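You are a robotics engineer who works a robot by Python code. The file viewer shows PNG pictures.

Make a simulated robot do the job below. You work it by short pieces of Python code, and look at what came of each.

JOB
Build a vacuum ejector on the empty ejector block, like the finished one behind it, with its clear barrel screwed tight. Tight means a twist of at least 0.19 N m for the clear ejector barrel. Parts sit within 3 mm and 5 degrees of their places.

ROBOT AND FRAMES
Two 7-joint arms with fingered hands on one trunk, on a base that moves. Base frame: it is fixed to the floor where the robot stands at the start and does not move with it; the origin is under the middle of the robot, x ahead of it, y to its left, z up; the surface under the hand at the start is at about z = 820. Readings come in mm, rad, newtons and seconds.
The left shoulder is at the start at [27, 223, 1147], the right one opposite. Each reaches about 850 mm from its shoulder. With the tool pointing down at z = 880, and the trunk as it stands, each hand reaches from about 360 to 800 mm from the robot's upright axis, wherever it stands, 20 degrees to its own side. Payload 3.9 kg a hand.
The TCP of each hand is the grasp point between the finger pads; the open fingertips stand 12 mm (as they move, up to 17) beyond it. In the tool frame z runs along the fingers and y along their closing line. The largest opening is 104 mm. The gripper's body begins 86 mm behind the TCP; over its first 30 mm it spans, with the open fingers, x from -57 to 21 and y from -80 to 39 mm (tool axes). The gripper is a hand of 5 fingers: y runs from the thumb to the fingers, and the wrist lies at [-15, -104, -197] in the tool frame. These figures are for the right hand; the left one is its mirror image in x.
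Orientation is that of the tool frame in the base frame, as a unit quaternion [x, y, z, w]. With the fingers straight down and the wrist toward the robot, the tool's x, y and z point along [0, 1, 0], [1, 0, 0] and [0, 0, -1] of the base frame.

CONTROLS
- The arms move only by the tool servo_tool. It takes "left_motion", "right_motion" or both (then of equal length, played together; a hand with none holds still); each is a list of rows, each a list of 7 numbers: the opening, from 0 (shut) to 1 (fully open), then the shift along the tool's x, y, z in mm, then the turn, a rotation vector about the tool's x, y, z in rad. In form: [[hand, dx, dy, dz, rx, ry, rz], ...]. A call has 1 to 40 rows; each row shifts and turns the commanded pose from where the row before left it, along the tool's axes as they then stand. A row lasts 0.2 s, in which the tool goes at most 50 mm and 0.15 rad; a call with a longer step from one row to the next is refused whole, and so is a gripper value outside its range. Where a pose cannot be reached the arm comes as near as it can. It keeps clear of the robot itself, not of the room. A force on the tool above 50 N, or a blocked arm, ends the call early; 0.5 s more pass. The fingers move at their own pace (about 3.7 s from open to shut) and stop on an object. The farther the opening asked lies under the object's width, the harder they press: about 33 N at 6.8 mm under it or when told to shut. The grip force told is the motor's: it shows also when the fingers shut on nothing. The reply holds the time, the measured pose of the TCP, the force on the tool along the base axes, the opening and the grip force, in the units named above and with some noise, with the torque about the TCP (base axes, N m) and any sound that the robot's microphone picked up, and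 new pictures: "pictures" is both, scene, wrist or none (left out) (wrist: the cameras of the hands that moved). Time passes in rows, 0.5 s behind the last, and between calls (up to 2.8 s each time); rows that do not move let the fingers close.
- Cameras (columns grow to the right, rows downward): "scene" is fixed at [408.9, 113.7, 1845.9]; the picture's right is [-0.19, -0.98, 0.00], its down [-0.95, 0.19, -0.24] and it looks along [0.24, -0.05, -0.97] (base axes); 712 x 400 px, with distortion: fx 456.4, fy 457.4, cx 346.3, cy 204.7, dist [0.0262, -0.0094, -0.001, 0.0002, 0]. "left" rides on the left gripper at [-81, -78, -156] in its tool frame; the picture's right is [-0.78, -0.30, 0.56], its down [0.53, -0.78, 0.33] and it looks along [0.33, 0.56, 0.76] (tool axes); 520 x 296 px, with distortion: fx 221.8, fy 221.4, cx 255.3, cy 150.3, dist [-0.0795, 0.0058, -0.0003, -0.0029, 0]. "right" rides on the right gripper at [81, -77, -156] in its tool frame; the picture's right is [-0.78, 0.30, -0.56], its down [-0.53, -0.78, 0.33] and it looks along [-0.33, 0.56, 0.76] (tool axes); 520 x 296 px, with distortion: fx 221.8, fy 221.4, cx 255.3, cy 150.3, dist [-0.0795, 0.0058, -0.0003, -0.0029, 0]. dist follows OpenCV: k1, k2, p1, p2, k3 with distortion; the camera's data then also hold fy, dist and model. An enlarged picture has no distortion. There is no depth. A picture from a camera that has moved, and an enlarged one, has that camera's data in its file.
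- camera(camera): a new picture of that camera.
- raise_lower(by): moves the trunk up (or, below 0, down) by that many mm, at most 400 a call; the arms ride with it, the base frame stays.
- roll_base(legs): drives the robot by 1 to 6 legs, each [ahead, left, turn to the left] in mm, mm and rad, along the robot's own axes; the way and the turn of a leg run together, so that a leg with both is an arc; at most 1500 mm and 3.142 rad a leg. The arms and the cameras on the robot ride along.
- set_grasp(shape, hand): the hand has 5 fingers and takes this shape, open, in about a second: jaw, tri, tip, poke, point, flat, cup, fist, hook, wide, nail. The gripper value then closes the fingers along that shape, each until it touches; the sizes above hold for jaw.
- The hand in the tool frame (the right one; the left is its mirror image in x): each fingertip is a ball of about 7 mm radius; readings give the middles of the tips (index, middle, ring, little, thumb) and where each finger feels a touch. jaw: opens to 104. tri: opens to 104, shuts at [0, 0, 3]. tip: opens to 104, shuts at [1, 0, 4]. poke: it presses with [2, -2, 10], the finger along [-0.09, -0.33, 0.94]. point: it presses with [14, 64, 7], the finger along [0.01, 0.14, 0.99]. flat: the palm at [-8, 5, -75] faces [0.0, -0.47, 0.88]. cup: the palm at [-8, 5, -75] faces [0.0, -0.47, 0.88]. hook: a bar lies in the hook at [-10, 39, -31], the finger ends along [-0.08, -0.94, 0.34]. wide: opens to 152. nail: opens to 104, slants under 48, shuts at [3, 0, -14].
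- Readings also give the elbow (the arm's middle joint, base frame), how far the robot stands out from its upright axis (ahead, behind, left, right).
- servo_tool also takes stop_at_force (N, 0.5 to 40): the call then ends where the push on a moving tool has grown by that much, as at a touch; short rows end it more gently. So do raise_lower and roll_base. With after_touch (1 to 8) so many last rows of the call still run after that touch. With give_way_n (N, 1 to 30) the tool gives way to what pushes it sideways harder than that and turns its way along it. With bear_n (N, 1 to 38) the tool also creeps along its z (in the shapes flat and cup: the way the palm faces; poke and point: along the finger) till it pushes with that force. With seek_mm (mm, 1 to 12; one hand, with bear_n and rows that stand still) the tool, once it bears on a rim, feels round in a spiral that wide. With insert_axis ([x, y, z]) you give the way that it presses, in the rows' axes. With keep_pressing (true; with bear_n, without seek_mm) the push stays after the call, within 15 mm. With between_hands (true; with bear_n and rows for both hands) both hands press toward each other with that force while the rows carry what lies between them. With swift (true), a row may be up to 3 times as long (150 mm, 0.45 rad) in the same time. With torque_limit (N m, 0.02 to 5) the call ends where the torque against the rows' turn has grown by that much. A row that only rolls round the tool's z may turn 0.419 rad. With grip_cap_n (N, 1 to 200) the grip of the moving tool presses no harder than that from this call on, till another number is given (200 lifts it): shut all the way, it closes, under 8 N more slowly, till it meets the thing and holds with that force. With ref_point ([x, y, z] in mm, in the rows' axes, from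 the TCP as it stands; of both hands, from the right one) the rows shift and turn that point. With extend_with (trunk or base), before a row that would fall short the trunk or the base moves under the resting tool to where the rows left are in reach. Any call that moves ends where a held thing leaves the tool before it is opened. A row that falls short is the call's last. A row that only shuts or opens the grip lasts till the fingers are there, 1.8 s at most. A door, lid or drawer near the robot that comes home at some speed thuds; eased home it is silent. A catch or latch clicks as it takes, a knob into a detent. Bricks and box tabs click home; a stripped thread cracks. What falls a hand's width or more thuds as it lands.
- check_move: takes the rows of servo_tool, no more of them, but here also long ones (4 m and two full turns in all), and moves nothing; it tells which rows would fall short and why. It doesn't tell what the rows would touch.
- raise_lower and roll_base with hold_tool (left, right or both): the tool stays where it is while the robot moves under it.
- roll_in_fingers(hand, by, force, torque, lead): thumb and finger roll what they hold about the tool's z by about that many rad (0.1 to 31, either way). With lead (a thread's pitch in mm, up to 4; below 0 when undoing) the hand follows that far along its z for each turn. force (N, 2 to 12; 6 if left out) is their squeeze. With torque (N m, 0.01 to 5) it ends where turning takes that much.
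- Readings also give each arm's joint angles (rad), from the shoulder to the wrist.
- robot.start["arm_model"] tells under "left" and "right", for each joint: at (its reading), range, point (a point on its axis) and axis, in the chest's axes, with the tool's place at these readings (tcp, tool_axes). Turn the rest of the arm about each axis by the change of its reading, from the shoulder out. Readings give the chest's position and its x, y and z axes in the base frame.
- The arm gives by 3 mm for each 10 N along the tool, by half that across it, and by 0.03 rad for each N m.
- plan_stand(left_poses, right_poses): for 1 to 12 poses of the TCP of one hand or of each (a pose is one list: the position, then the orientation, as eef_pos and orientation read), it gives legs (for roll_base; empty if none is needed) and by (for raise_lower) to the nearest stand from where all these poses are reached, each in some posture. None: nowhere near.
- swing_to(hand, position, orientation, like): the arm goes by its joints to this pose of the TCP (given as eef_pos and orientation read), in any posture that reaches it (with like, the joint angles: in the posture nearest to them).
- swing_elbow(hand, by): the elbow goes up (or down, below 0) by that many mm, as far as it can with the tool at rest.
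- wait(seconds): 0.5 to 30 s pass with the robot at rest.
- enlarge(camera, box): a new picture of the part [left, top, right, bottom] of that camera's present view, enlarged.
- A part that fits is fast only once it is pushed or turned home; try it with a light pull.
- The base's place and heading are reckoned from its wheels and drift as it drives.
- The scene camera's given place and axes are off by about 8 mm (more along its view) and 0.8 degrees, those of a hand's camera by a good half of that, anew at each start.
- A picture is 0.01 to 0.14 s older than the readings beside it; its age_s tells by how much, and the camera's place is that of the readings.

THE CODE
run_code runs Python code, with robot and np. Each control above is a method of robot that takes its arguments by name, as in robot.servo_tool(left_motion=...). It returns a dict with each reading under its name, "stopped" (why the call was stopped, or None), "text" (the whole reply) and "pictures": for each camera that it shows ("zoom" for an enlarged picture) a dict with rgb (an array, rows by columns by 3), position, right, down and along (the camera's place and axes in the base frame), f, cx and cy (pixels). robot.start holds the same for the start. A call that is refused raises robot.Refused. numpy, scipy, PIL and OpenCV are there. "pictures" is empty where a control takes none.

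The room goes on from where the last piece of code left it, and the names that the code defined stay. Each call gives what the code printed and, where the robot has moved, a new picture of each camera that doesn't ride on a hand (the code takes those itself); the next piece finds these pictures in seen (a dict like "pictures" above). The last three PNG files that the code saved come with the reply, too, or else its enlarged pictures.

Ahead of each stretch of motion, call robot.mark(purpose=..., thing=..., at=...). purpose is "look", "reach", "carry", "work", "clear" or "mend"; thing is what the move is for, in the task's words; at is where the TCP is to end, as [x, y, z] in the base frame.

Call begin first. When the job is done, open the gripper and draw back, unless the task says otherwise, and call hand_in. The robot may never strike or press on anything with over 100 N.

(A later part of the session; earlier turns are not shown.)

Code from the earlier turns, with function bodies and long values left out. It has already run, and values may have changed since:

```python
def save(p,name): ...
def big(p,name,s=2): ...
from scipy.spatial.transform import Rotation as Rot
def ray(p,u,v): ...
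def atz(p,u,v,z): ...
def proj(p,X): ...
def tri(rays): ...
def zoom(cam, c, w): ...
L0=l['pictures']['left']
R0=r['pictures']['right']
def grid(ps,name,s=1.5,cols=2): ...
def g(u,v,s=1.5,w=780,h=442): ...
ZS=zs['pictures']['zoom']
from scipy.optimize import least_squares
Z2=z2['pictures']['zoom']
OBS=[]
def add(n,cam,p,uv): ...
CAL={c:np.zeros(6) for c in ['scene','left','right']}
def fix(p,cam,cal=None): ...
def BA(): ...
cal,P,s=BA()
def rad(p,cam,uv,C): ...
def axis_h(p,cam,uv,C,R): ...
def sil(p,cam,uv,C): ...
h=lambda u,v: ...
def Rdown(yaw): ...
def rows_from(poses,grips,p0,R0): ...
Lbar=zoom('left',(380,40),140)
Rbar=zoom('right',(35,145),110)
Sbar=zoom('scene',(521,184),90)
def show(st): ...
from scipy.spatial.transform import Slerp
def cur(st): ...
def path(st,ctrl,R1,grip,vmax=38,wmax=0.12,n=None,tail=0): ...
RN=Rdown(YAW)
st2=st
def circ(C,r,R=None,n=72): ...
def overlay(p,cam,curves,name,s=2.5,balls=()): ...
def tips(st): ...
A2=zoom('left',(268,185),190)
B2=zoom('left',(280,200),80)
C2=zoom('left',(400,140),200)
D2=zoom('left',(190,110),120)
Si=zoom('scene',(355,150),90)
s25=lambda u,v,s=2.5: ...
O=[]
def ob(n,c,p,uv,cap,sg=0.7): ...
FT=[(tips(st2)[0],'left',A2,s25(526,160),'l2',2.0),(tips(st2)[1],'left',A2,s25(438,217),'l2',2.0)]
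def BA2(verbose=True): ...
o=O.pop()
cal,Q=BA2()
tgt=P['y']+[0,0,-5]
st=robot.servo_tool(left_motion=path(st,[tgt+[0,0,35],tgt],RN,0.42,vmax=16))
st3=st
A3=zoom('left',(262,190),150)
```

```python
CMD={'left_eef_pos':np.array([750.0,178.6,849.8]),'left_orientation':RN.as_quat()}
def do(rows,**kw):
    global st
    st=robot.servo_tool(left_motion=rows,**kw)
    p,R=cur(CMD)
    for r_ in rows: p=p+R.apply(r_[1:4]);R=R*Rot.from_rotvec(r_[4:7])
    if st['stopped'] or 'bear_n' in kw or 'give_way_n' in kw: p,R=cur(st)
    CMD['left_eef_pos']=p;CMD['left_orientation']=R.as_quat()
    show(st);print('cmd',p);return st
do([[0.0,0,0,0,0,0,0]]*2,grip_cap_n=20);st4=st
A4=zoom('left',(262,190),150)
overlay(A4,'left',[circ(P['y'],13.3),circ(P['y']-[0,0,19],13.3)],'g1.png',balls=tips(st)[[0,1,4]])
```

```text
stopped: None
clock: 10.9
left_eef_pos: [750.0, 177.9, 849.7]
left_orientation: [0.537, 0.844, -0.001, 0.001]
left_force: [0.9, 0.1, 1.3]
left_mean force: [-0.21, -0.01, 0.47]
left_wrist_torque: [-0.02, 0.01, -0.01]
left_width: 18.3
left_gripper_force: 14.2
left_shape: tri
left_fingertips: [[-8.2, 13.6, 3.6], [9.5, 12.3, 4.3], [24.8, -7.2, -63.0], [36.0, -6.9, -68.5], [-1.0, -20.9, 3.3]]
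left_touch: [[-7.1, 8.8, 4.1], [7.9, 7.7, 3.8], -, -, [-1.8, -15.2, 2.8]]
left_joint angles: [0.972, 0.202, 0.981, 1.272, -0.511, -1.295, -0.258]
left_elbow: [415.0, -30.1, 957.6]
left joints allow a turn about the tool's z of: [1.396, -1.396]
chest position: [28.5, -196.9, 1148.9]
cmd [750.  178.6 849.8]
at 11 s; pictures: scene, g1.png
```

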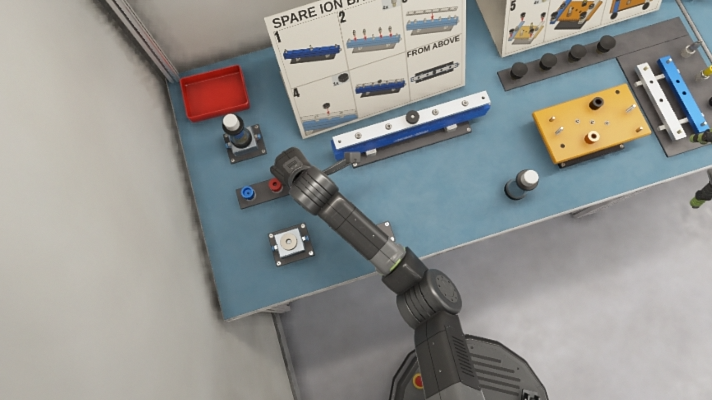

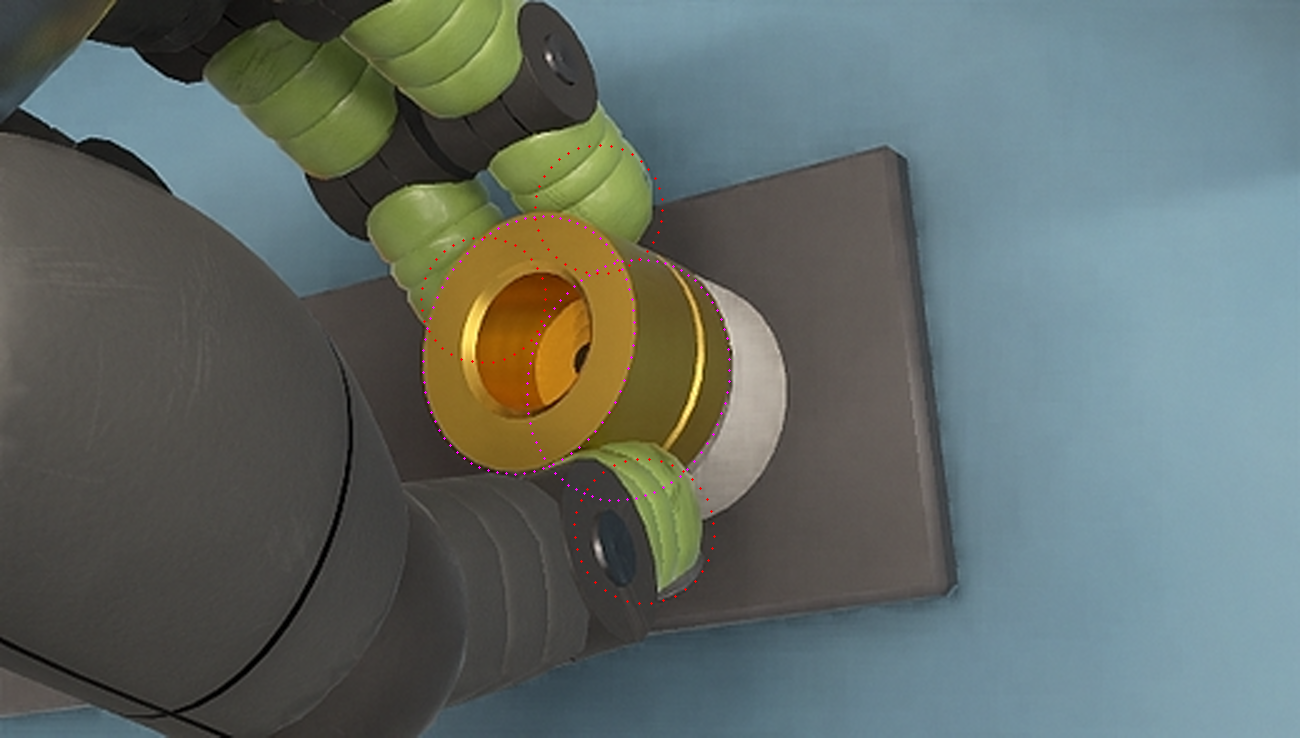

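```python
def chain(segs,grip):
    s_=dict(CMD);rows=[]
    for ctrl,R1,kw in segs:
        kw=dict(kw);gr=kw.pop('grip',grip)
        rows+=path(s_,ctrl,R1,gr,**kw);s_={'left_eef_pos':np.array(ctrl[-1],float),'left_orientation':R1.as_quat()}
    return rows
p0=CMD['left_eef_pos'];tgt=P['k']+[0.7,0.1,42]
robot.mark(purpose='carry',thing='yellow nozzle',at=list(map(float,P['k']+[0,0,13])))
up=[[0,0,0,-d,0,0,0] for d in (3,6,8,10)]
s_={'left_eef_pos':p0+[0,0,27],'left_orientation':RN.as_quat()}
rows=up+path(s_,[p0+[0,0,75],tgt+[10,0,25],tgt],RN,0.0,vmax=32)
do(rows);st5=st
L5=robot.camera(camera='left')['pictures']['left'];big(L5,'l.png')
A5=zoom('left',(275,190),130)
overlay(A5,'left',[circ(P['k'],17.9),circ(P['k'],6.2)],'g1.png',balls=tips(st)[[0,1,4]])
```

```text
stopped: None
clock: 13.9
left_eef_pos: [601.8, 227.6, 907.3]
left_orientation: [0.537, 0.844, -0.001, 0.001]
left_force: [-0.5, 0.5, -0.9]
left_wrist_torque: [-0.02, -0.02, -0.03]
left_width: 17.0
left_gripper_force: 19.6
left_shape: tri
left_fingertips: [[-8.2, 13.6, 3.6], [8.8, 13.4, 3.5], [25.2, -3.8, -65.1], [36.7, -4.9, -70.7], [0.4, -20.3, 3.0]]
left_touch: [[-6.2, 8.0, 3.6], [7.5, 7.8, 4.1], -, -, [-0.2, -14.9, 2.6]]
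left_joint angles: [0.864, 0.183, 1.107, 1.866, -0.405, -1.719, -0.583]
left_elbow: [393.3, -26.1, 932.2]
left joints allow a turn about the tool's z of: [0.698, -3.316]
chest position: [28.4, -196.6, 1148.3]
cmd [602.7  230.41 906.52]
at 14 s; pictures: scene, l.png, g1.png
```

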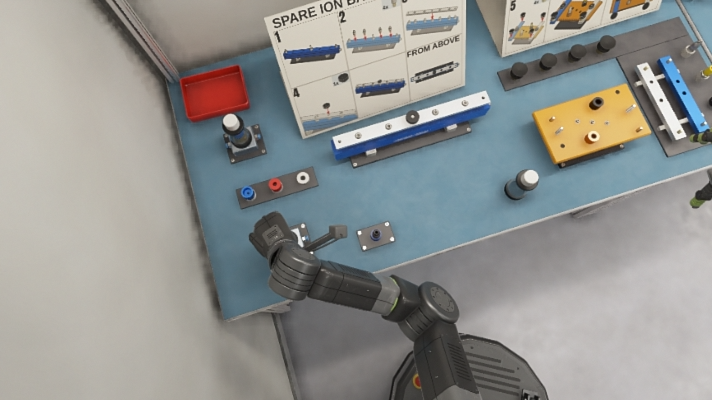

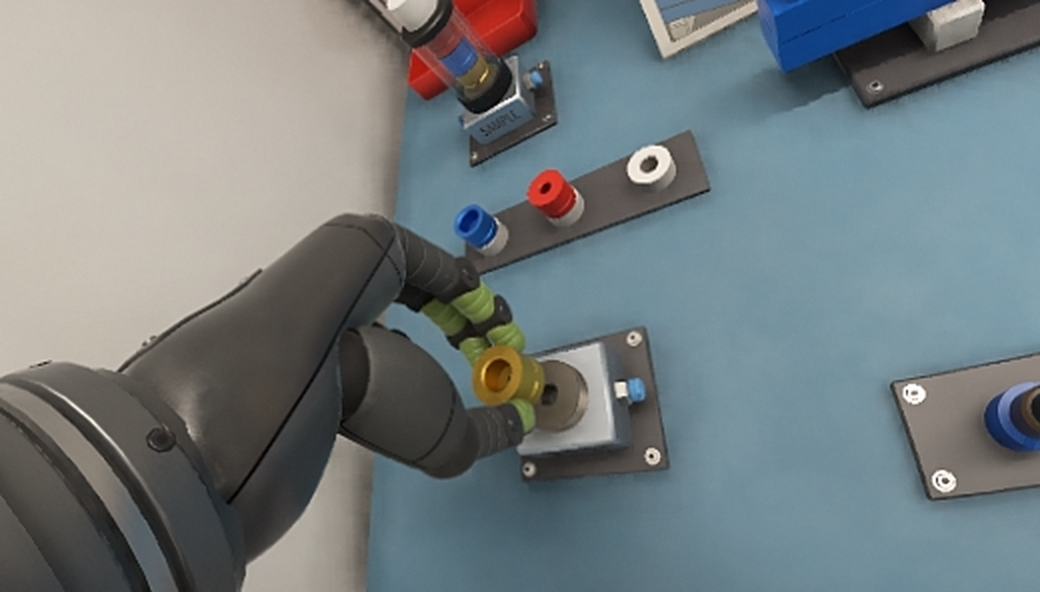

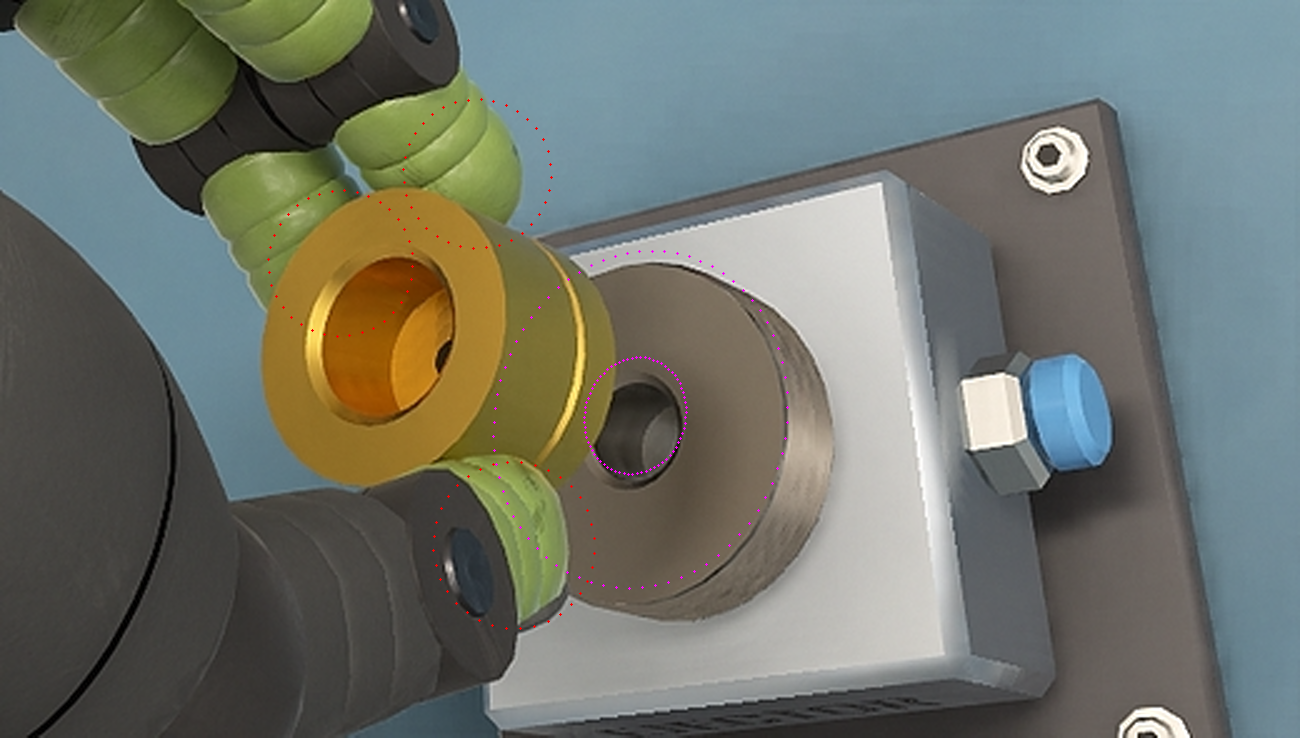

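```python
def camR(p):
    M=np.stack([p['right'],p['down'],p['along']],1);return Rot.from_matrix(M)
prs=[(robot.start,L0),(st2,A2),(st3,A3),(st4,A4)]
for s_,p in prs+[(st5,A5)]:
    t,R=cur(s_);print(R.inv().apply(p['position']-t),np.degrees((R.inv()*camR(p)).as_rotvec()))
TC=np.mean([cur(s_)[1].inv().apply(p['position']-cur(s_)[0]) for s_,p in prs],0);RC=Rot.concatenate([cur(s_)[1].inv()*camR(p) for s_,p in prs]).mean()
def tool(p):
    R=camR(p)*RC.inv();return p['position']-R.apply(TC),R
A6=zoom('left',(275,190),130);print(tool(A5)[0],tool(A6)[0])
B6=zoom('left',(295,203),160);C6=zoom('left',(275,100),130);D6=zoom('left',(245,42),150);E6=zoom('left',(460,218),120)
overlay(A6,'left',[circ(P['k'],17.9),circ(P['k'],6.2)],'g1.png')
grid([B6,C6,D6,E6],'g2.png',1.5)
```

```text
[ -79.75  -76.7  -157.73] [ -38.5   -38.47 -143.71]
[ -83.22  -76.31 -156.14] [ -38.7   -38.33 -143.76]
[ -83.39  -76.69 -156.96] [ -38.76  -38.43 -143.57]
[ -83.49  -76.26 -157.02] [ -38.77  -38.27 -143.57]
[ -81.3   -76.45 -156.93] [ -38.71  -38.35 -143.69]
[601.23 228.71 907.26] [601.23 228.71 907.26]
at 14 s; pictures: g1.png, g2.png
```

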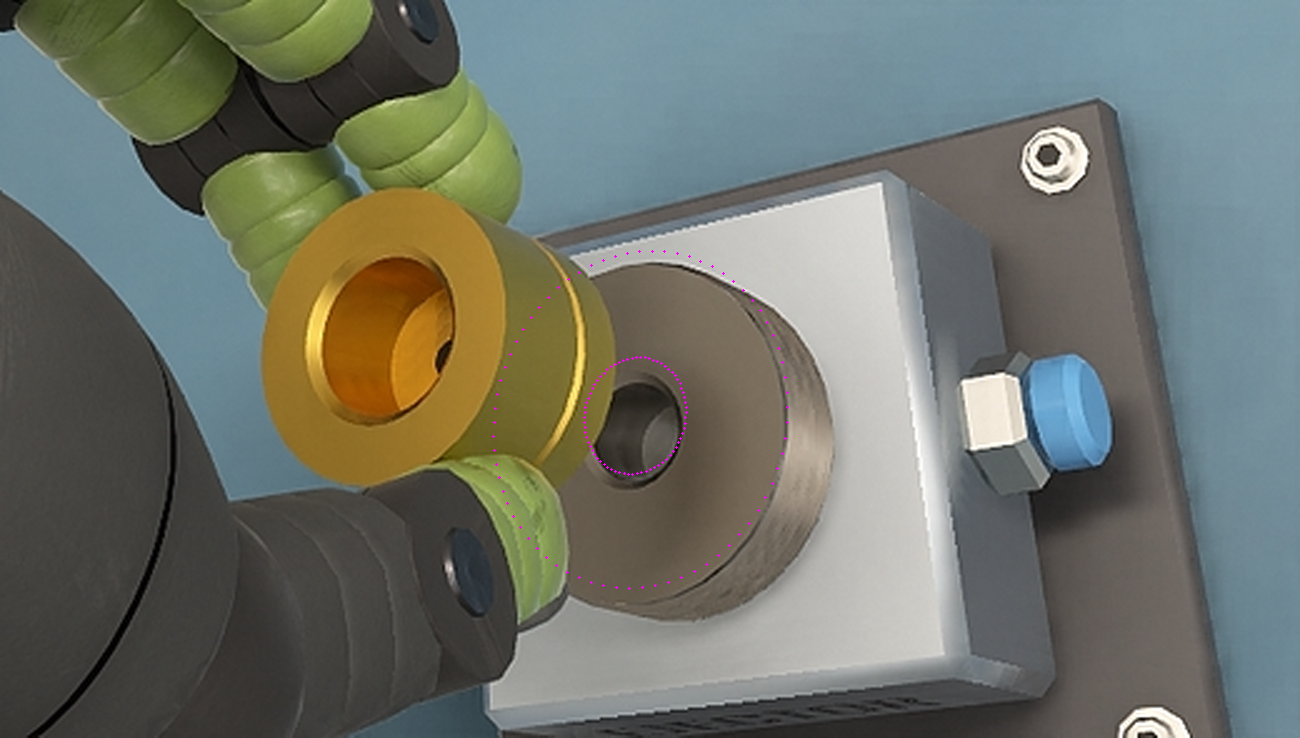

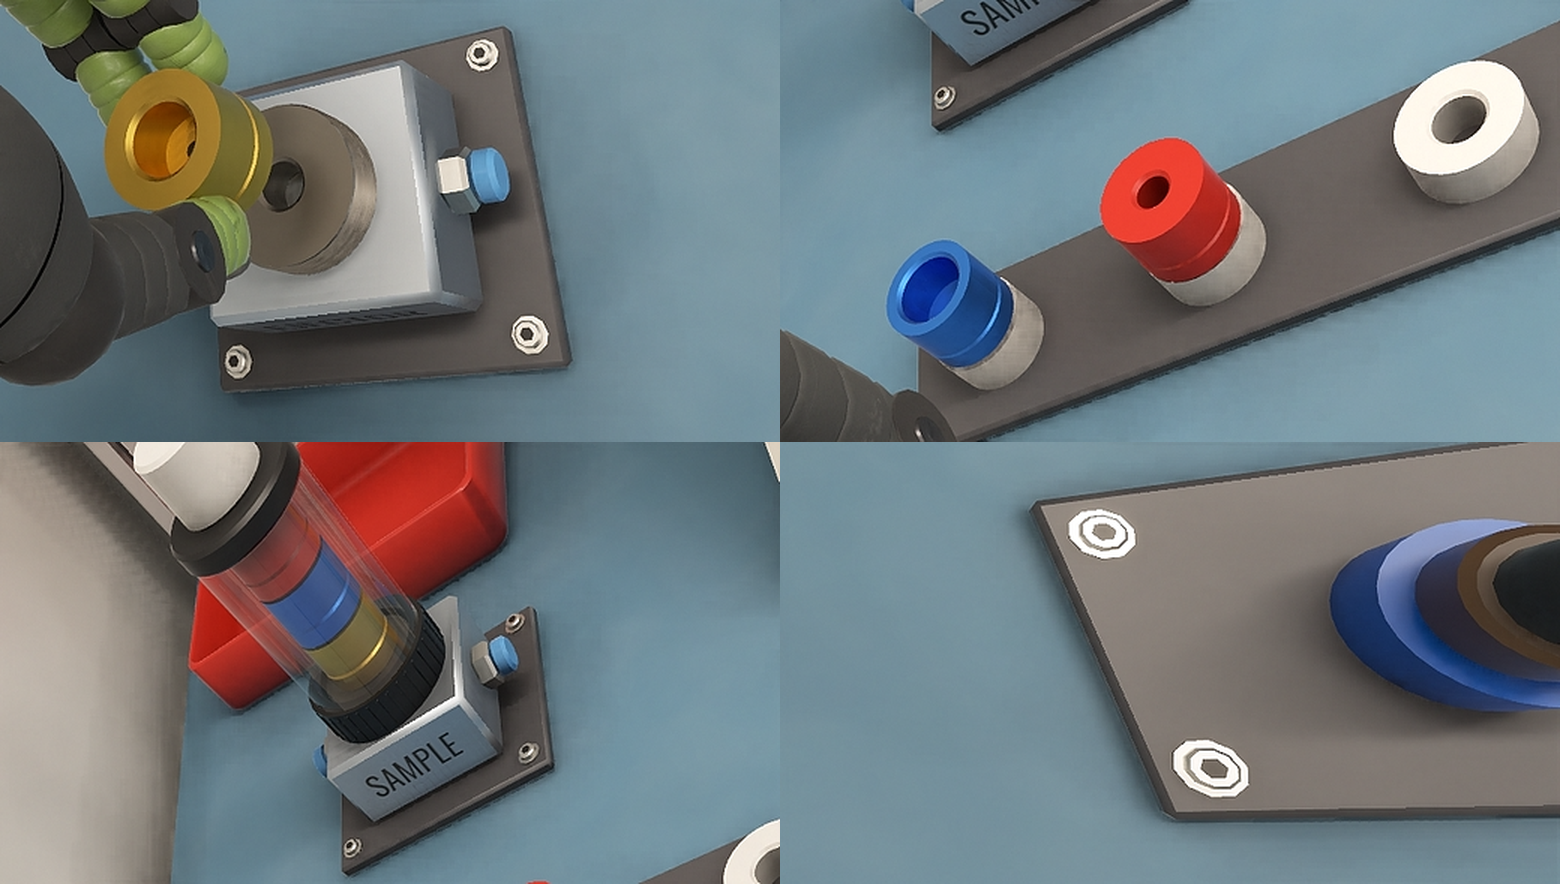

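```python
from scipy.ndimage import map_coordinates,gaussian_filter
TC=np.array([-81,-78,-156.])
def tipsc(st,p):
    t,R=tool(p);return t+R.apply(np.array(st['left_fingertips']))
FT=[(tipsc(st2,A2)[0],'left',A2,s25(526,160),'l2',2.5),(tipsc(st2,A2)[1],'left',A2,s25(438,217),'l2',2.5),
    (tipsc(st3,A3)[0],'left',A3,s25(557,92),'l3',3),(tipsc(st3,A3)[1],'left',A3,s25(446,166),'l3',3)]
def fitcircle(p,cam,C,r,w=6,arc=None,it=3,freer=True):
    q=fix(p,cam);im=gaussian_filter(p['rgb'].astype(float),(0.7,0.7,0));C=np.array(C,float)
    for k in range(it):
        c=proj(q,circ(C,r,n=120));t=np.roll(c,-1,0)-np.roll(c,1,0);nn=np.stack([t[:,1],-t[:,0]],1);nn/=np.linalg.norm(nn,axis=1)[:,None]
        ss=np.arange(-w,w+.01,0.1);pts=[]
        for i in range(120):
            if arc is not None and not arc(i*3): continue
            xy=c[i]+ss[:,None]*nn[i]
            v=np.stack([map_coordinates(im[...,j],[xy[:,1],xy[:,0]],order=1,mode='nearest') for j in range(3)],1)
            gm=np.linalg.norm(v[10:]-v[:-10],axis=1);j=gm.argmax()
            if gm[j]>4 and 0<j<len(gm)-1: pts.append(atz(q,*xy[j+5],C[2])[:2])
        pts=np.array(pts)
        s=least_squares(lambda x:np.linalg.norm(pts-x[:2],axis=1)-(x[2] if freer else r),[C[0],C[1],r],loss='cauchy',f_scale=0.1)
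        C[:2]=s.x[:2];r=s.x[2] if freer else r;w=max(2,w/2)
    return C,r,np.median(abs(s.fun)),proj(q,C)[0]
def fc(p,uv,z,r,cam='left',**k): return fitcircle(p,cam,atz(fix(p,cam),*uv,z),r,**k)
for n,p,uv,cap,r_ in [('y',A3,s25(525,346),'l3',13.3),('k',A6,s25(632,430),'l5',17.9),('b',C6,g(928,288),'l5',13.3),('r',C6,g(1150,190),'l5',13.3)]:
    o=fc(p,uv,P[n][2],r_,w=4);print(n,o,uv);ob(n,'left',p,o[3],cap)
for n,uv in dict(efr=(479,52),enr=(527,334),enl=(232,361)).items(): ob(n,'left',B6,g(*uv),'l5')
for n,uv in dict(sfr=(513,619),snr=(526,750),snl=(349,845)).items(): ob(n,'left',D6,g(*uv),'l5')
ob('snl','left',C6,g(941,94),'l5')
for n,uv in dict(cfl=(1104,532),cnl=(1214,768)).items(): ob(n,'left',E6,g(*uv),'l5')
cal,Q=BA2()
```

```text
y (array([748.9 , 178.48, 855.73]), np.float64(13.441336342716282), np.float64(0.04869707014931546), array([208.  , 137.09])) (209.7, 138.1)
k (array([600.47, 230.49, 864.52]), np.float64(18.163667187240538), np.float64(0.08408012906334505), array([252.65, 171.44])) (252.5, 171.7)
b (array([731.91, 307.33, 855.84]), np.float64(13.47815068774285), np.float64(0.05897171877121643), array([ 97.76, 191.43])) (98.5, 191.83333333333334)
r (array([739.01, 242.74, 855.69]), np.float64(13.482471132760185), np.float64(0.06781999759479262), array([246.6 , 126.38])) (246.5, 126.5)
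scene [-2.18 -3.19 -8.27] [ 0.46 -1.15 -0.41] sd [3.19 2.93 1.86]
left [ 4.73  2.13 -6.84] [ 0.24  0.   -0.09] sd [0.58 0.55 1.49]
right [ 2.88 -1.23  1.32] [ 0.12 -0.25  0.11] sd [1.49 1.39 1.51]
drift [ 2.93 -1.18 -3.44] cost 33.33023490531878
b [734.99 306.79 855.04] [0.75 1.16 1.39]
bar [ 634.35 -305.29  921.82] [1.48 1.13 1.7 ]
cfl [600.43  70.46 825.25] [0.77 0.83 1.45]
cfr [608.58   4.79 825.24] [0.87 0.82 1.47]
cnl [564.51  66.07 825.28] [0.76 0.83 1.45]
cnr [572.7    0.36 825.18] [0.85 0.82 1.46]
efl [631.16 271.54 825.83] [0.7  1.03 1.44]
efr [640.44 195.7  825.91] [0.69 0.94 1.43]
enl [565.32 263.4  825.82] [0.67 0.98 1.43]
enr [574.71 187.69 825.78] [0.67 0.9  1.43]
ion1 [764.44  50.46 827.53] [1.23 0.96 3.  ]
ion2 [793.57  79.68 911.86] [1.19 1.02 2.01]
ion3 [800.11  36.46 913.46] [1.48 1.01 2.58]
k [603.03 229.86 863.51] [0.67 0.96 1.39]
r [741.93 241.74 854.95] [0.77 1.08 1.38]
sfr [904.76 268.95 825.87] [1.12 1.38 1.43]
snl [829.3  336.54 825.75] [0.93 1.35 1.44]
snr [838.9  260.89 825.74] [0.96 1.25 1.43]
stop [867.03 303.4  954.99] [0.93 1.37 1.33]
y [750.99 177.27 854.99] [0.79 1.02 1.37]
[] [ 0.84 -0.86 -0.86  0.07 -0.3  -0.32  0.5   0.03]
at 14 s; pictures: none, as the robot has not moved
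```

```python
CAL.update(cal);P.update(Q)
o3=fc(A3,s25(525,346),P['y'][2],13.45);o4=fc(A4,s25(529,342),P['y'][2],13.45);print(o3,o4)
t4,R4=tool(A4);nz=R4.inv().apply(o4[0]-t4);print('in tool',nz)
t6,R6=tool(A6);N=t6+R6.apply(nz)
o6=fitcircle(A6,'left',N,13.45);print(o6,'in tool',R6.inv().apply(o6[0]-t6))
ok=fitcircle(A6,'left',P['k'],18.1);print(ok)
print('delta',ok[0]-o6[0],'tool',t6,R6.apply([0,0,1])*100)
overlay(A6,'left',[circ(o6[0],13.45),circ(o6[0]-[0,0,19],13.45),circ(ok[0],6.2),circ(ok[0]-[0,0,10],18.1)],'g1.png')
overlay(A3,'left',[circ(o3[0],13.45),circ(o3[0]-[0,0,19],13.45)],'g2.png')
```

```text
(array([750.99, 177.79, 854.99]), np.float64(13.50232120865389), np.float64(0.04314029930442853), array([208.  , 137.09])) (array([751.72, 177.06, 854.99]), np.float64(13.497147525401259), np.float64(0.05652843653396822), array([209.81, 134.99]))
in tool [ 0.77 -0.45 -4.19]
(array([602.68, 228.36, 912.42]), np.float64(13.409244347788912), np.float64(0.05240862298950866), array([151.25, 132.84])) in tool [ 0.52 -0.35 -4.19]
(array([602.59, 230.12, 863.51]), np.float64(18.46742869839112), np.float64(0.08248075998276505), array([251.67, 171.71]))
delta [ -0.08   1.76 -48.91] tool [603.22 228.03 908.23] [   0.04   -0.27 -100.  ]
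at 14 s; pictures: g1.png, g2.png
```

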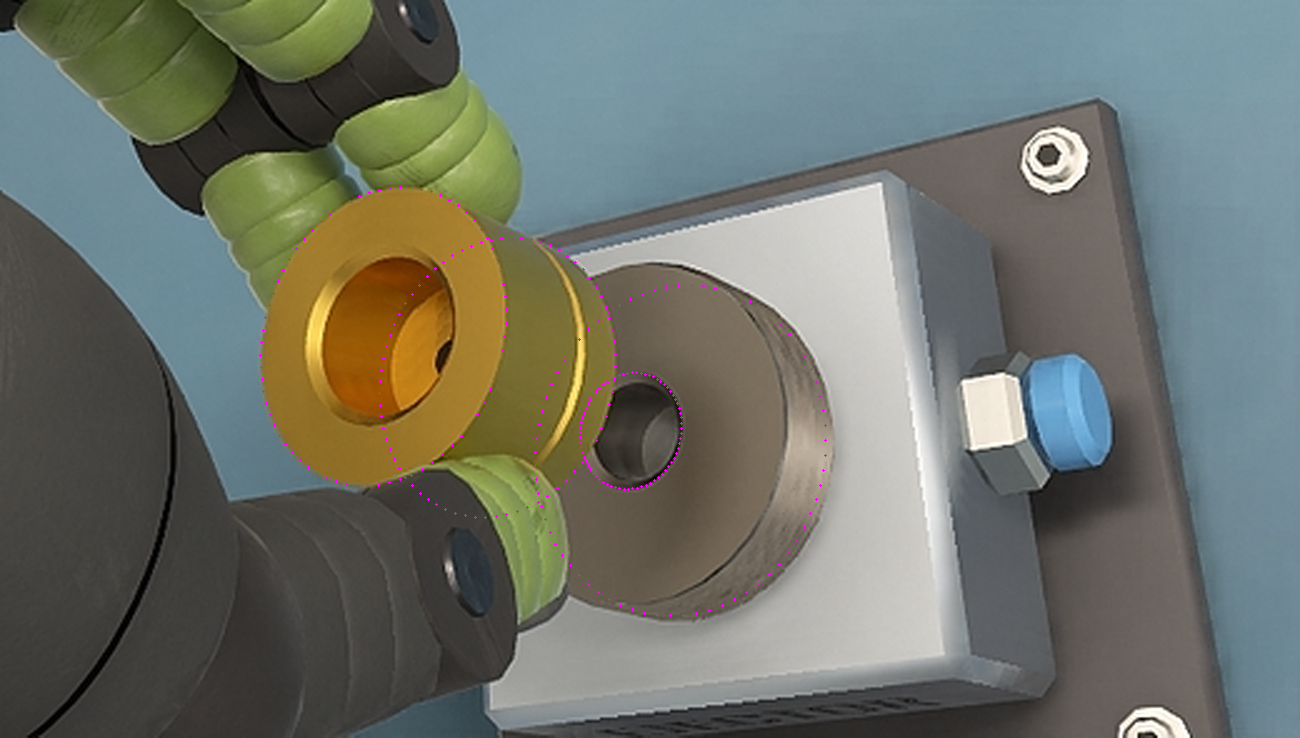

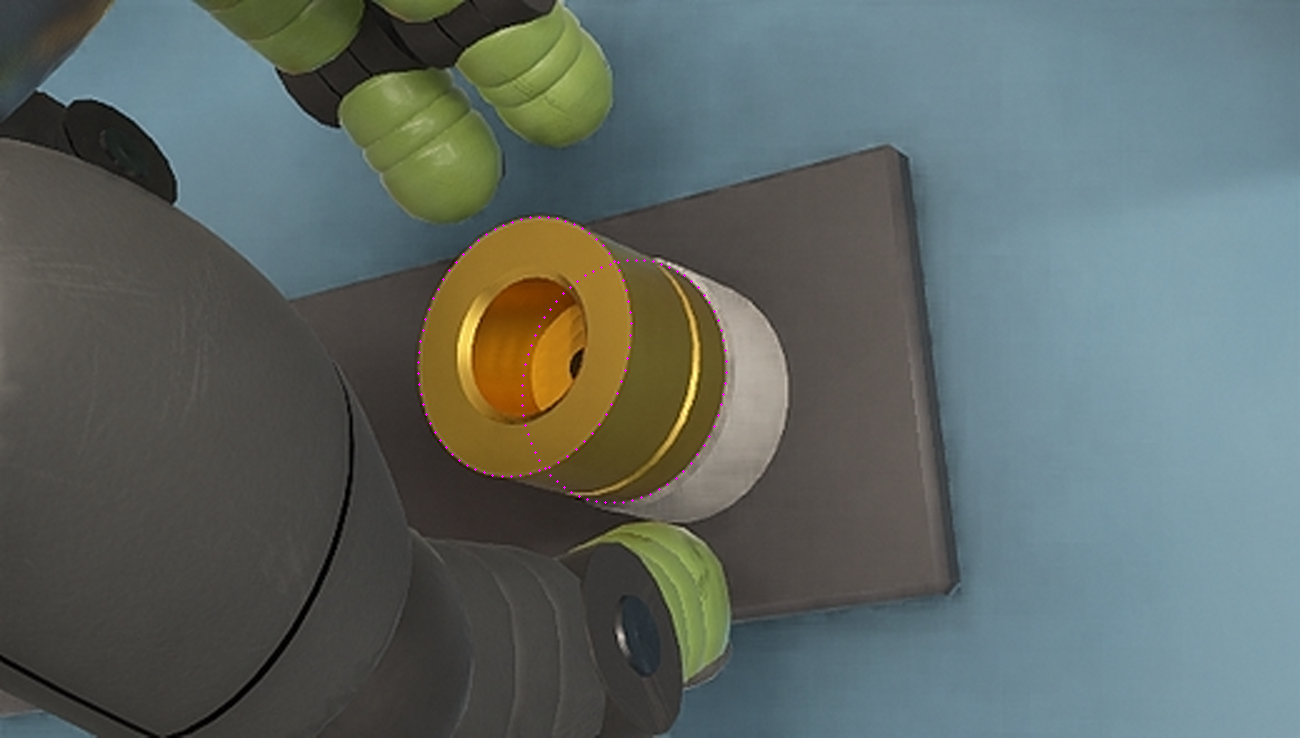

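```python
def rel(d,n,grip=0.0,tail=0):
    v=cur(CMD)[1].inv().apply(np.array(d,float))/n
    return [[grip,*map(float,v),0,0,0]]*n+[[grip,0,0,0,0,0,0]]*tail
do(rel([0,0,-15],3,tail=1))
A7=zoom('left',(275,190),130);t7,R7=tool(A7)
o7=fitcircle(A7,'left',t7+R7.apply(nz),13.45);ok=fitcircle(A7,'left',P['k'],18.2,arc=lambda a:215<a<345,freer=False);print(t7,o7,ok,ok[0]-o7[0])
overlay(A7,'left',[circ(o7[0],13.45),circ(o7[0]-[0,0,19],13.45),circ(P['k'],18.2),circ(P['efr'],1)],'g1.png')
```

```text
stopped: None
clock: 15.0
left_eef_pos: [601.2, 229.3, 890.9]
left_orientation: [0.537, 0.844, -0.001, 0.001]
left_force: [-0.4, 0.5, -0.1]
left_wrist_torque: [-0.02, -0.02, -0.02]
left_width: 17.0
left_gripper_force: 20.2
left_shape: tri
left_fingertips: [[-8.2, 13.6, 3.6], [8.8, 13.4, 3.5], [25.2, -3.8, -65.1], [36.7, -4.9, -70.7], [0.4, -20.3, 3.0]]
left_touch: [[-7.3, 8.7, 4.3], [7.1, 8.1, 4.0], -, -, [0.5, -14.9, 3.0]]
left_joint angles: [0.84, 0.166, 1.129, 1.861, -0.386, -1.686, -0.581]
left_elbow: [388.8, -29.3, 924.8]
left joints allow a turn about the tool's z of: [2.269, -3.316]
chest position: [28.4, -196.5, 1148.3]
cmd [602.7  230.41 891.52]
[603.83 229.36 892.5 ] (array([603.28, 229.69, 896.7 ]), np.float64(13.412747609403265), np.float64(0.050790876412925456), array([151.25, 132.85])) (array([603.85, 230.46, 863.51]), 18.2, np.float64(0.05531600712209439), array([224.81, 158.26])) [  0.57   0.77 -33.18]
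at 15 s; pictures: scene, g1.png
```

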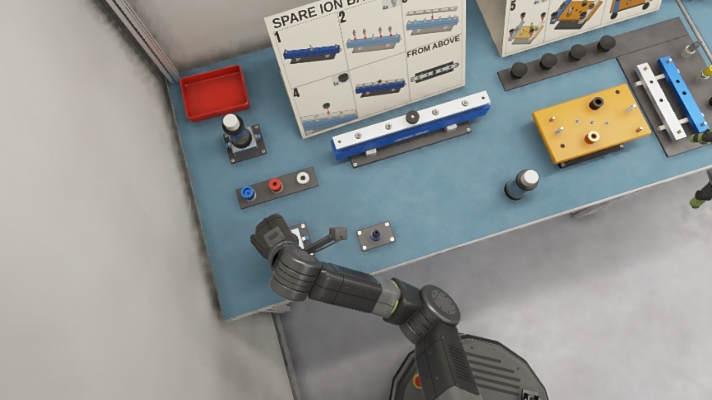

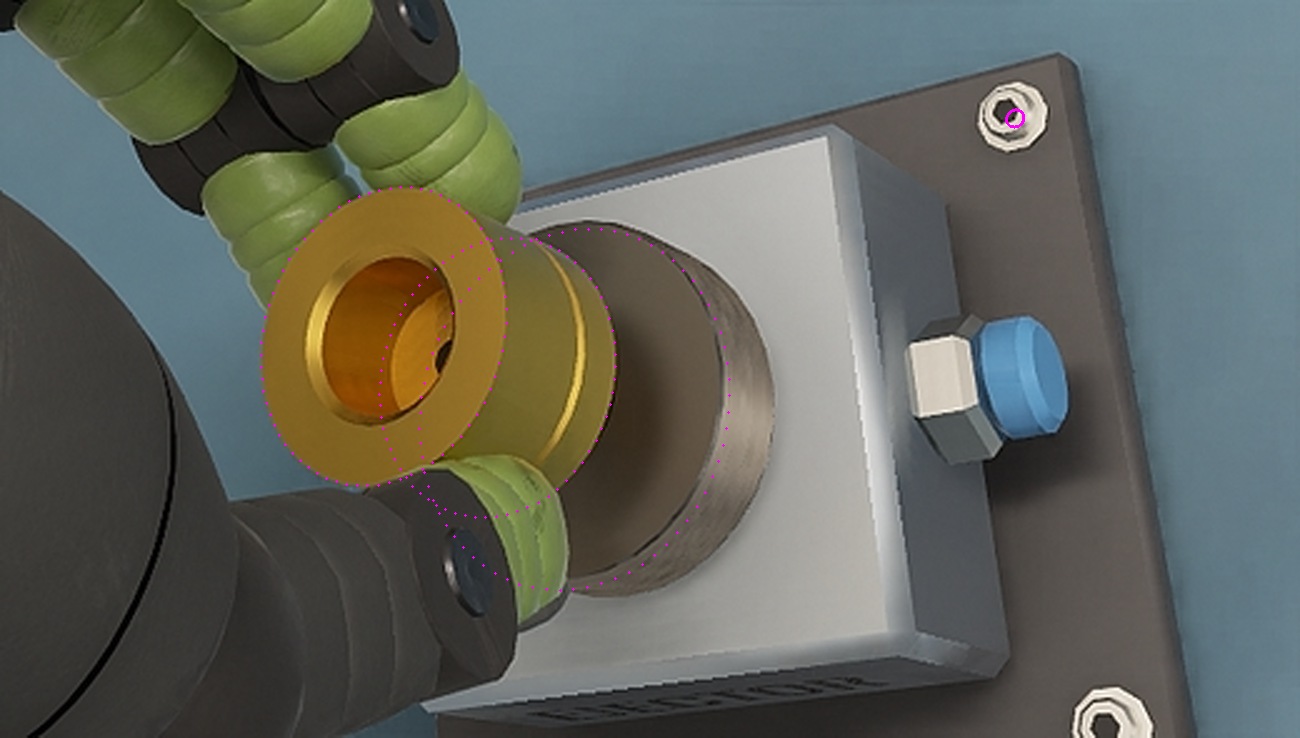

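```python
do(rel([0.5,0.4,-2],1)+rel([0,0,-15],6),stop_at_force=6)
A8=zoom('left',(275,190),130);t8,R8=tool(A8)
o8=fitcircle(A8,'left',t8+R8.apply(nz),13.45);print(t8,o8)
overlay(A8,'left',[circ(P['k']+[0,0,19.5],13.45),circ(P['k'],13.45),circ(P['k'],18.2),circ(P['efr'],1)],'g1.png')
```

```text
stopped: stopped in row 7 (left hand): the force on the tool changed by as much as was asked; the commanded pose now lies on the row's line, as far along as the tool got
clock: 17.2
left_eef_pos: [601.9, 229.2, 879.2]
left_orientation: [0.537, 0.844, 0.0, 0.0]
left_force: [-0.5, 0.7, 0.9]
left_wrist_torque: [0.01, -0.02, 0.02]
left_width: 17.1
left_gripper_force: 20.5
left_shape: tri
left_fingertips: [[-7.4, 13.6, 2.4], [9.3, 12.8, 3.3], [25.2, -3.8, -65.1], [36.7, -4.9, -70.7], [0.4, -20.3, 3.0]]
left_touch: [[-6.9, 8.8, 3.7], [7.1, 8.5, 5.1], -, -, [0.0, -16.2, 2.4]]
left_joint angles: [0.82, 0.154, 1.143, 1.848, -0.37, -1.653, -0.578]
left_elbow: [381.2, -35.0, 917.9]
left joints allow a turn about the tool's z of: [0.873, -3.316]
chest position: [28.0, -196.6, 1146.4]
stopped in row 7 (left hand): the force on the tool changed by as much as was asked; the commanded pose now lies on the row's line, as far along as the tool got
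cmd [601.9 229.2 879.2]
[603.5  228.22 879.19] (array([602.76, 228.75, 883.38]), np.float64(13.478606798896958), np.float64(0.052979151146846704), array([150.45, 133.79]))
at 17 s; pictures: scene, g1.png
```

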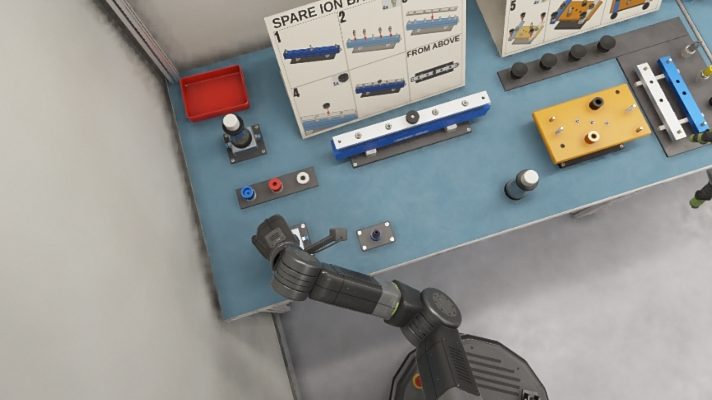

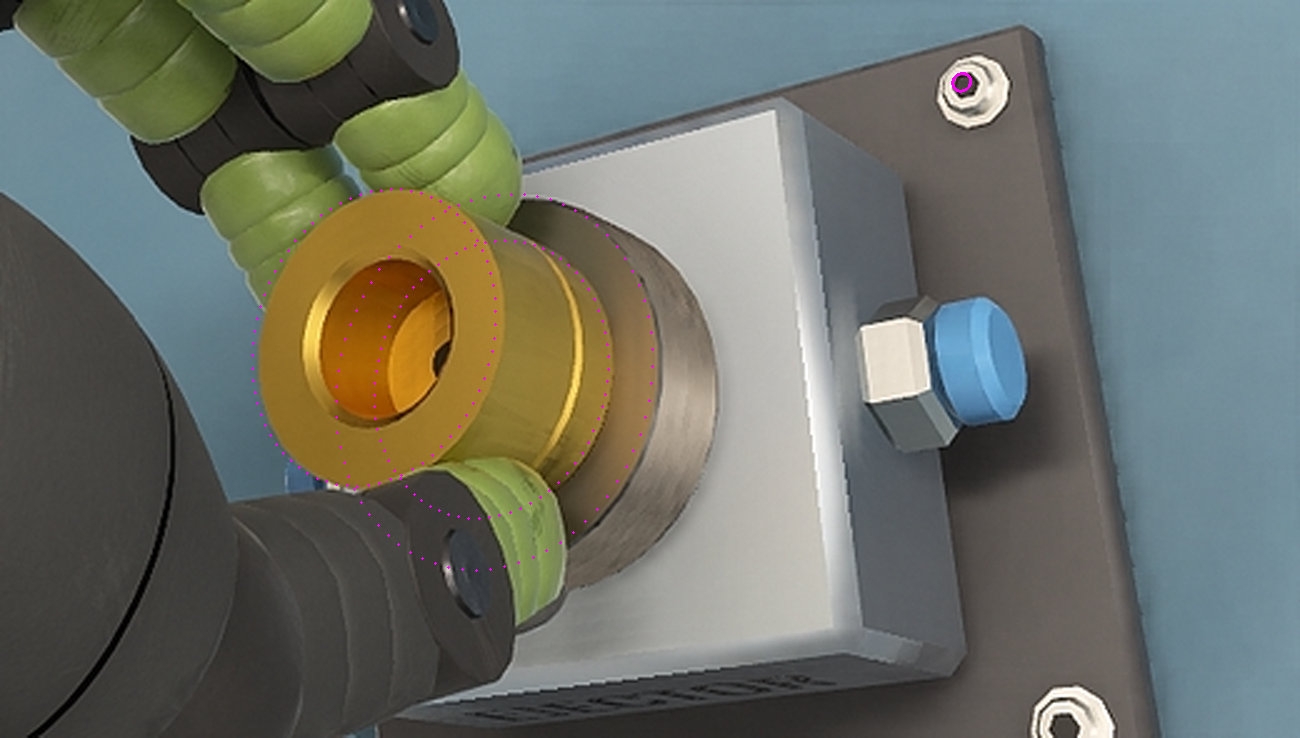

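```python
robot.mark(purpose='work',thing='yellow nozzle',at=[602,229,878.5])
do([[0,0,0,0,0,0,0]]*4,bear_n=12)
A9=zoom('left',(275,190),130);t9,R9=tool(A9)
o9=fitcircle(A9,'left',t9+R9.apply(nz),13.45);print(t9,o9)
overlay(A9,'left',[circ(P['k']+[0,0,19.5],13.45),circ(P['k'],13.45),circ(P['k'],18.2),circ(P['efr'],1)],'g1.png')
cs=P['stop'].copy();cs[2]=P['k'][2]
u=proj(fix(robot.camera(camera='left')['pictures']['left'],'left'),cs+[0,0,22])[0]
S9=zoom('left',u,90)
overlay(S9,'left',[circ(cs+[0,0,z_],13.5) for z_ in (0,20,40)]+[circ(cs+[0,0,-10],24.8)],'g2.png')
```

```text
stopped: None
clock: 18.3
left_eef_pos: [603.1, 229.7, 878.5]
left_orientation: [0.536, 0.844, 0.003, 0.0]
left_force: [-2.0, 1.5, 10.8]
left_mean force: [-1.2, 1.51, 7.68]
left_wrist_torque: [0.0, 0.02, -0.03]
left_width: 17.5
left_gripper_force: 19.6
left_shape: tri
left_fingertips: [[-7.4, 13.6, 2.4], [8.1, 12.8, 3.0], [25.2, -3.8, -65.1], [36.7, -4.9, -70.7], [0.4, -20.3, 3.0]]
left_touch: [[-7.4, 8.5, 3.9], [6.0, 9.6, 5.1], -, -, [0.1, -16.5, 2.7]]
left_joint angles: [0.815, 0.15, 1.145, 1.843, -0.367, -1.639, -0.574]
left_elbow: [385.6, -32.6, 917.8]
left joints allow a turn about the tool's z of: [0.873, -3.316]
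chest position: [25.9, -198.0, 1147.9]
cmd [603.1 229.7 878.5]
[603.45 228.43 878.61] (array([602.78, 229.69, 882.8 ]), np.float64(13.584633931241306), np.float64(0.0476744660527455), array([147.74, 133.6 ]))
at 18 s; pictures: scene, g1.png, g2.png
```

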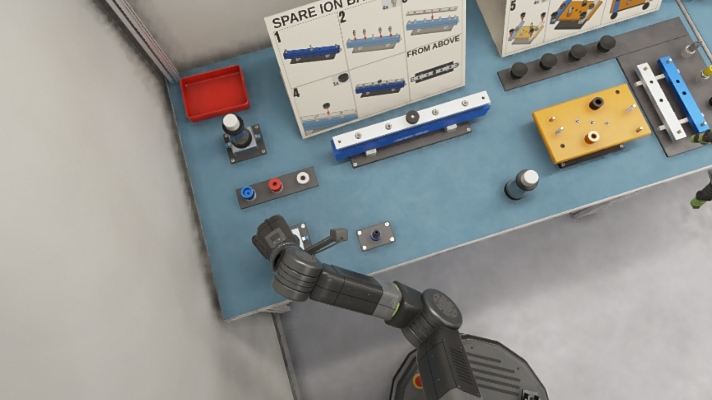

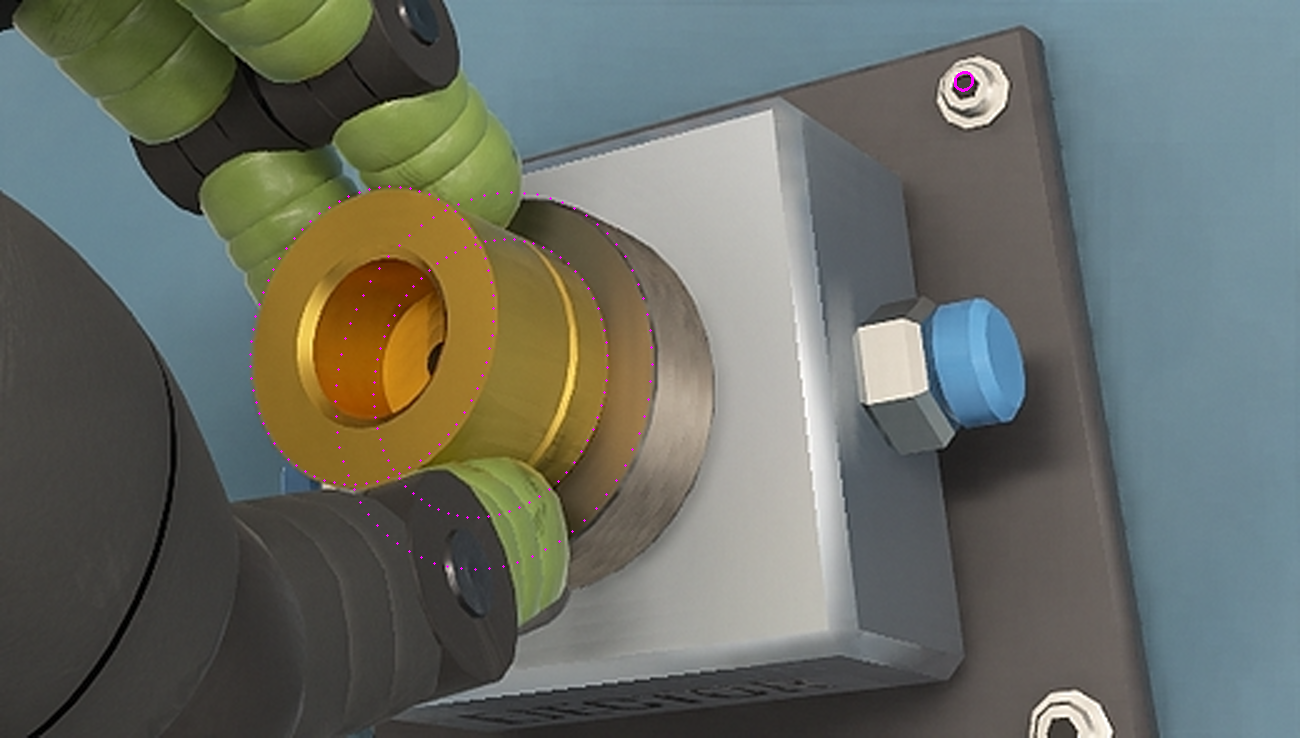

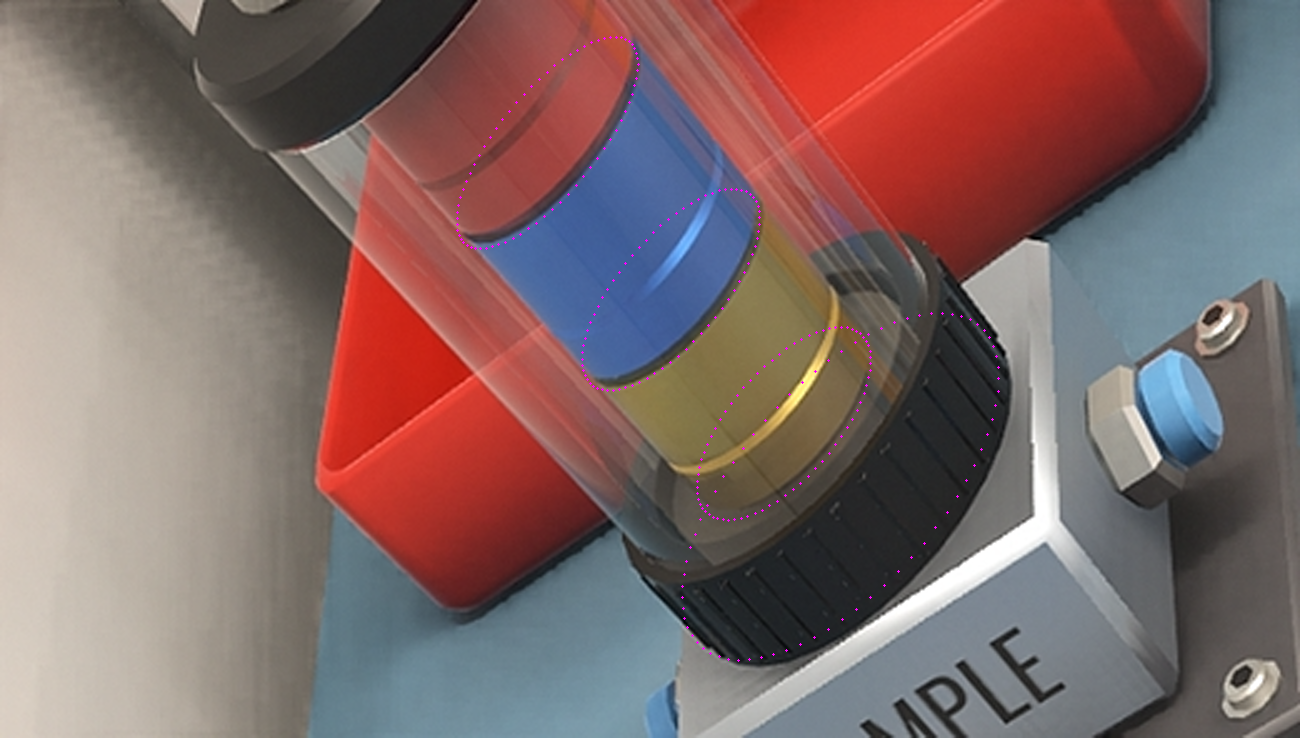

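```python
def arcpath(s_,tgt,R1,grip,ztop,r=22,vmax=36,wmax=0.12,acc=9):
    # up, across, down with rounded corners and eased speed
    p0,R0=cur(s_);tgt=np.array(tgt,float)
    a=np.r_[p0[:2],ztop];b=np.r_[tgt[:2],ztop];L=np.linalg.norm(b-a);e=(b-a)/L
    r0=min(r,ztop-p0[2]);r1=min(r,ztop-tgt[2]);rh=L*0.5
    bz=lambda A,B,C:[(1-t)**2*A+2*t*(1-t)*B+t*t*C for t in np.linspace(0,1,60)]
    Z=np.array([0,0,1.]);C=np.array([p0]+bz(a-r0*Z,a,a+rh*e)+bz(b-rh*e,b,b-r1*Z)+[tgt])
    S=np.r_[0,np.cumsum(np.linalg.norm(np.diff(C,axis=0),axis=1))]
    n=int(np.ceil(1.875*max(S[-1]/vmax,1.3*(R0.inv()*R1).magnitude()/wmax)))
    u=np.linspace(0.04,0.96,n+1);u=u**3*(10-15*u+6*u*u);u=((u-u[0])/(u[-1]-u[0]))[1:]
    pts=np.array([[np.interp(x*S[-1],S,C[:,k]) for k in range(3)] for x in u])
    sl=Slerp([0,1],Rot.concatenate([R0,R1]))
    return rows_from([(q,sl(np.clip((q-a)@e/L,0,1))) for q in pts],[grip]*n,p0,R0),pts
robot.mark(purpose='clear',thing='yellow nozzle',at=[603,230,879])
do([[0.42,0,0,0,0,0,0]])
tgt=P['b']+[-1.3,0.5,-4.5]
rows,pts=arcpath(CMD,tgt,RN,0.42,922);print(pts)
robot.mark(purpose='reach',thing='blue nozzle',at=list(map(float,tgt)))
assert st['left_width']>36
do(rows)
A10=zoom('left',(262,190),150);t,R=tool(A10);o10=fitcircle(A10,'left',P['b'],13.5,w=10);print(o10,R.inv().apply(o10[0]-t))
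overlay(A10,'left',[circ(o10[0],13.5)],'g1.png',balls=tipsc(st,A10)[[0,1,4]])
Sk=zoom('scene',(290,243),100);save(Sk,'g2.png')
```

```text
stopped: None
clock: 21.1
left_eef_pos: [602.0, 230.2, 879.8]
left_orientation: [0.536, 0.844, 0.002, 0.0]
left_force: [-0.2, 0.3, -0.2]
left_mean force: [-0.54, -0.15, -0.15]
left_wrist_torque: [-0.01, 0.02, 0.02]
left_width: 44.2
left_gripper_force: 0.1
left_shape: tri
left_fingertips: [[-8.8, 28.1, 3.7], [9.4, 28.3, 3.3], [25.2, -7.0, -55.8], [36.8, -7.9, -61.4], [0.1, -30.3, 3.0]]
left_joint angles: [0.817, 0.152, 1.143, 1.85, -0.367, -1.648, -0.576]
left_elbow: [384.2, -29.7, 919.1]
left joints allow a turn about the tool's z of: [0.873, -3.316]
chest position: [28.8, -196.5, 1148.1]
cmd [603.1 229.7 878.5]
[[603.1  229.7  881.1 ]
 [603.1  229.7  889.09]
 [603.62 230.01 903.73]
 [617.89 238.49 915.96]
 [640.58 251.97 920.71]
 [666.77 267.53 922.  ]
 [694.04 283.73 920.93]
 [719.79 299.03 915.62]
 [733.69 307.29 897.19]
 [733.69 307.29 875.84]
 [733.69 307.29 861.13]
 [733.69 307.29 853.14]
 [733.69 307.29 850.54]]
stopped: None
clock: 24.2
left_eef_pos: [732.9, 308.1, 843.9]
left_orientation: [0.535, 0.845, -0.003, 0.0]
left_force: [0.1, 0.7, 0.1]
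left_wrist_torque: [0.0, 0.0, 0.01]
left_width: 44.5
left_gripper_force: 0.0
left_shape: tri
left_fingertips: [[-8.8, 28.1, 3.7], [9.4, 28.3, 3.3], [25.3, -7.3, -55.3], [36.8, -7.9, -61.4], [0.1, -30.3, 3.0]]
left_joint angles: [0.967, 0.499, 1.084, 1.028, -0.363, -1.239, -0.405]
left_elbow: [423.3, 65.8, 979.7]
left joints allow a turn about the tool's z of: [0.873, -1.222]
chest position: [29.7, -196.3, 1147.4]
cmd [733.69 307.29 850.54]
(array([734.17, 306.92, 855.04]), np.float64(13.528007278317164), np.float64(0.05564459258771137), array([197.08, 127.46])) [ -0.18  -0.4  -10.89]
at 24 s; pictures: scene, g1.png, g2.png
```

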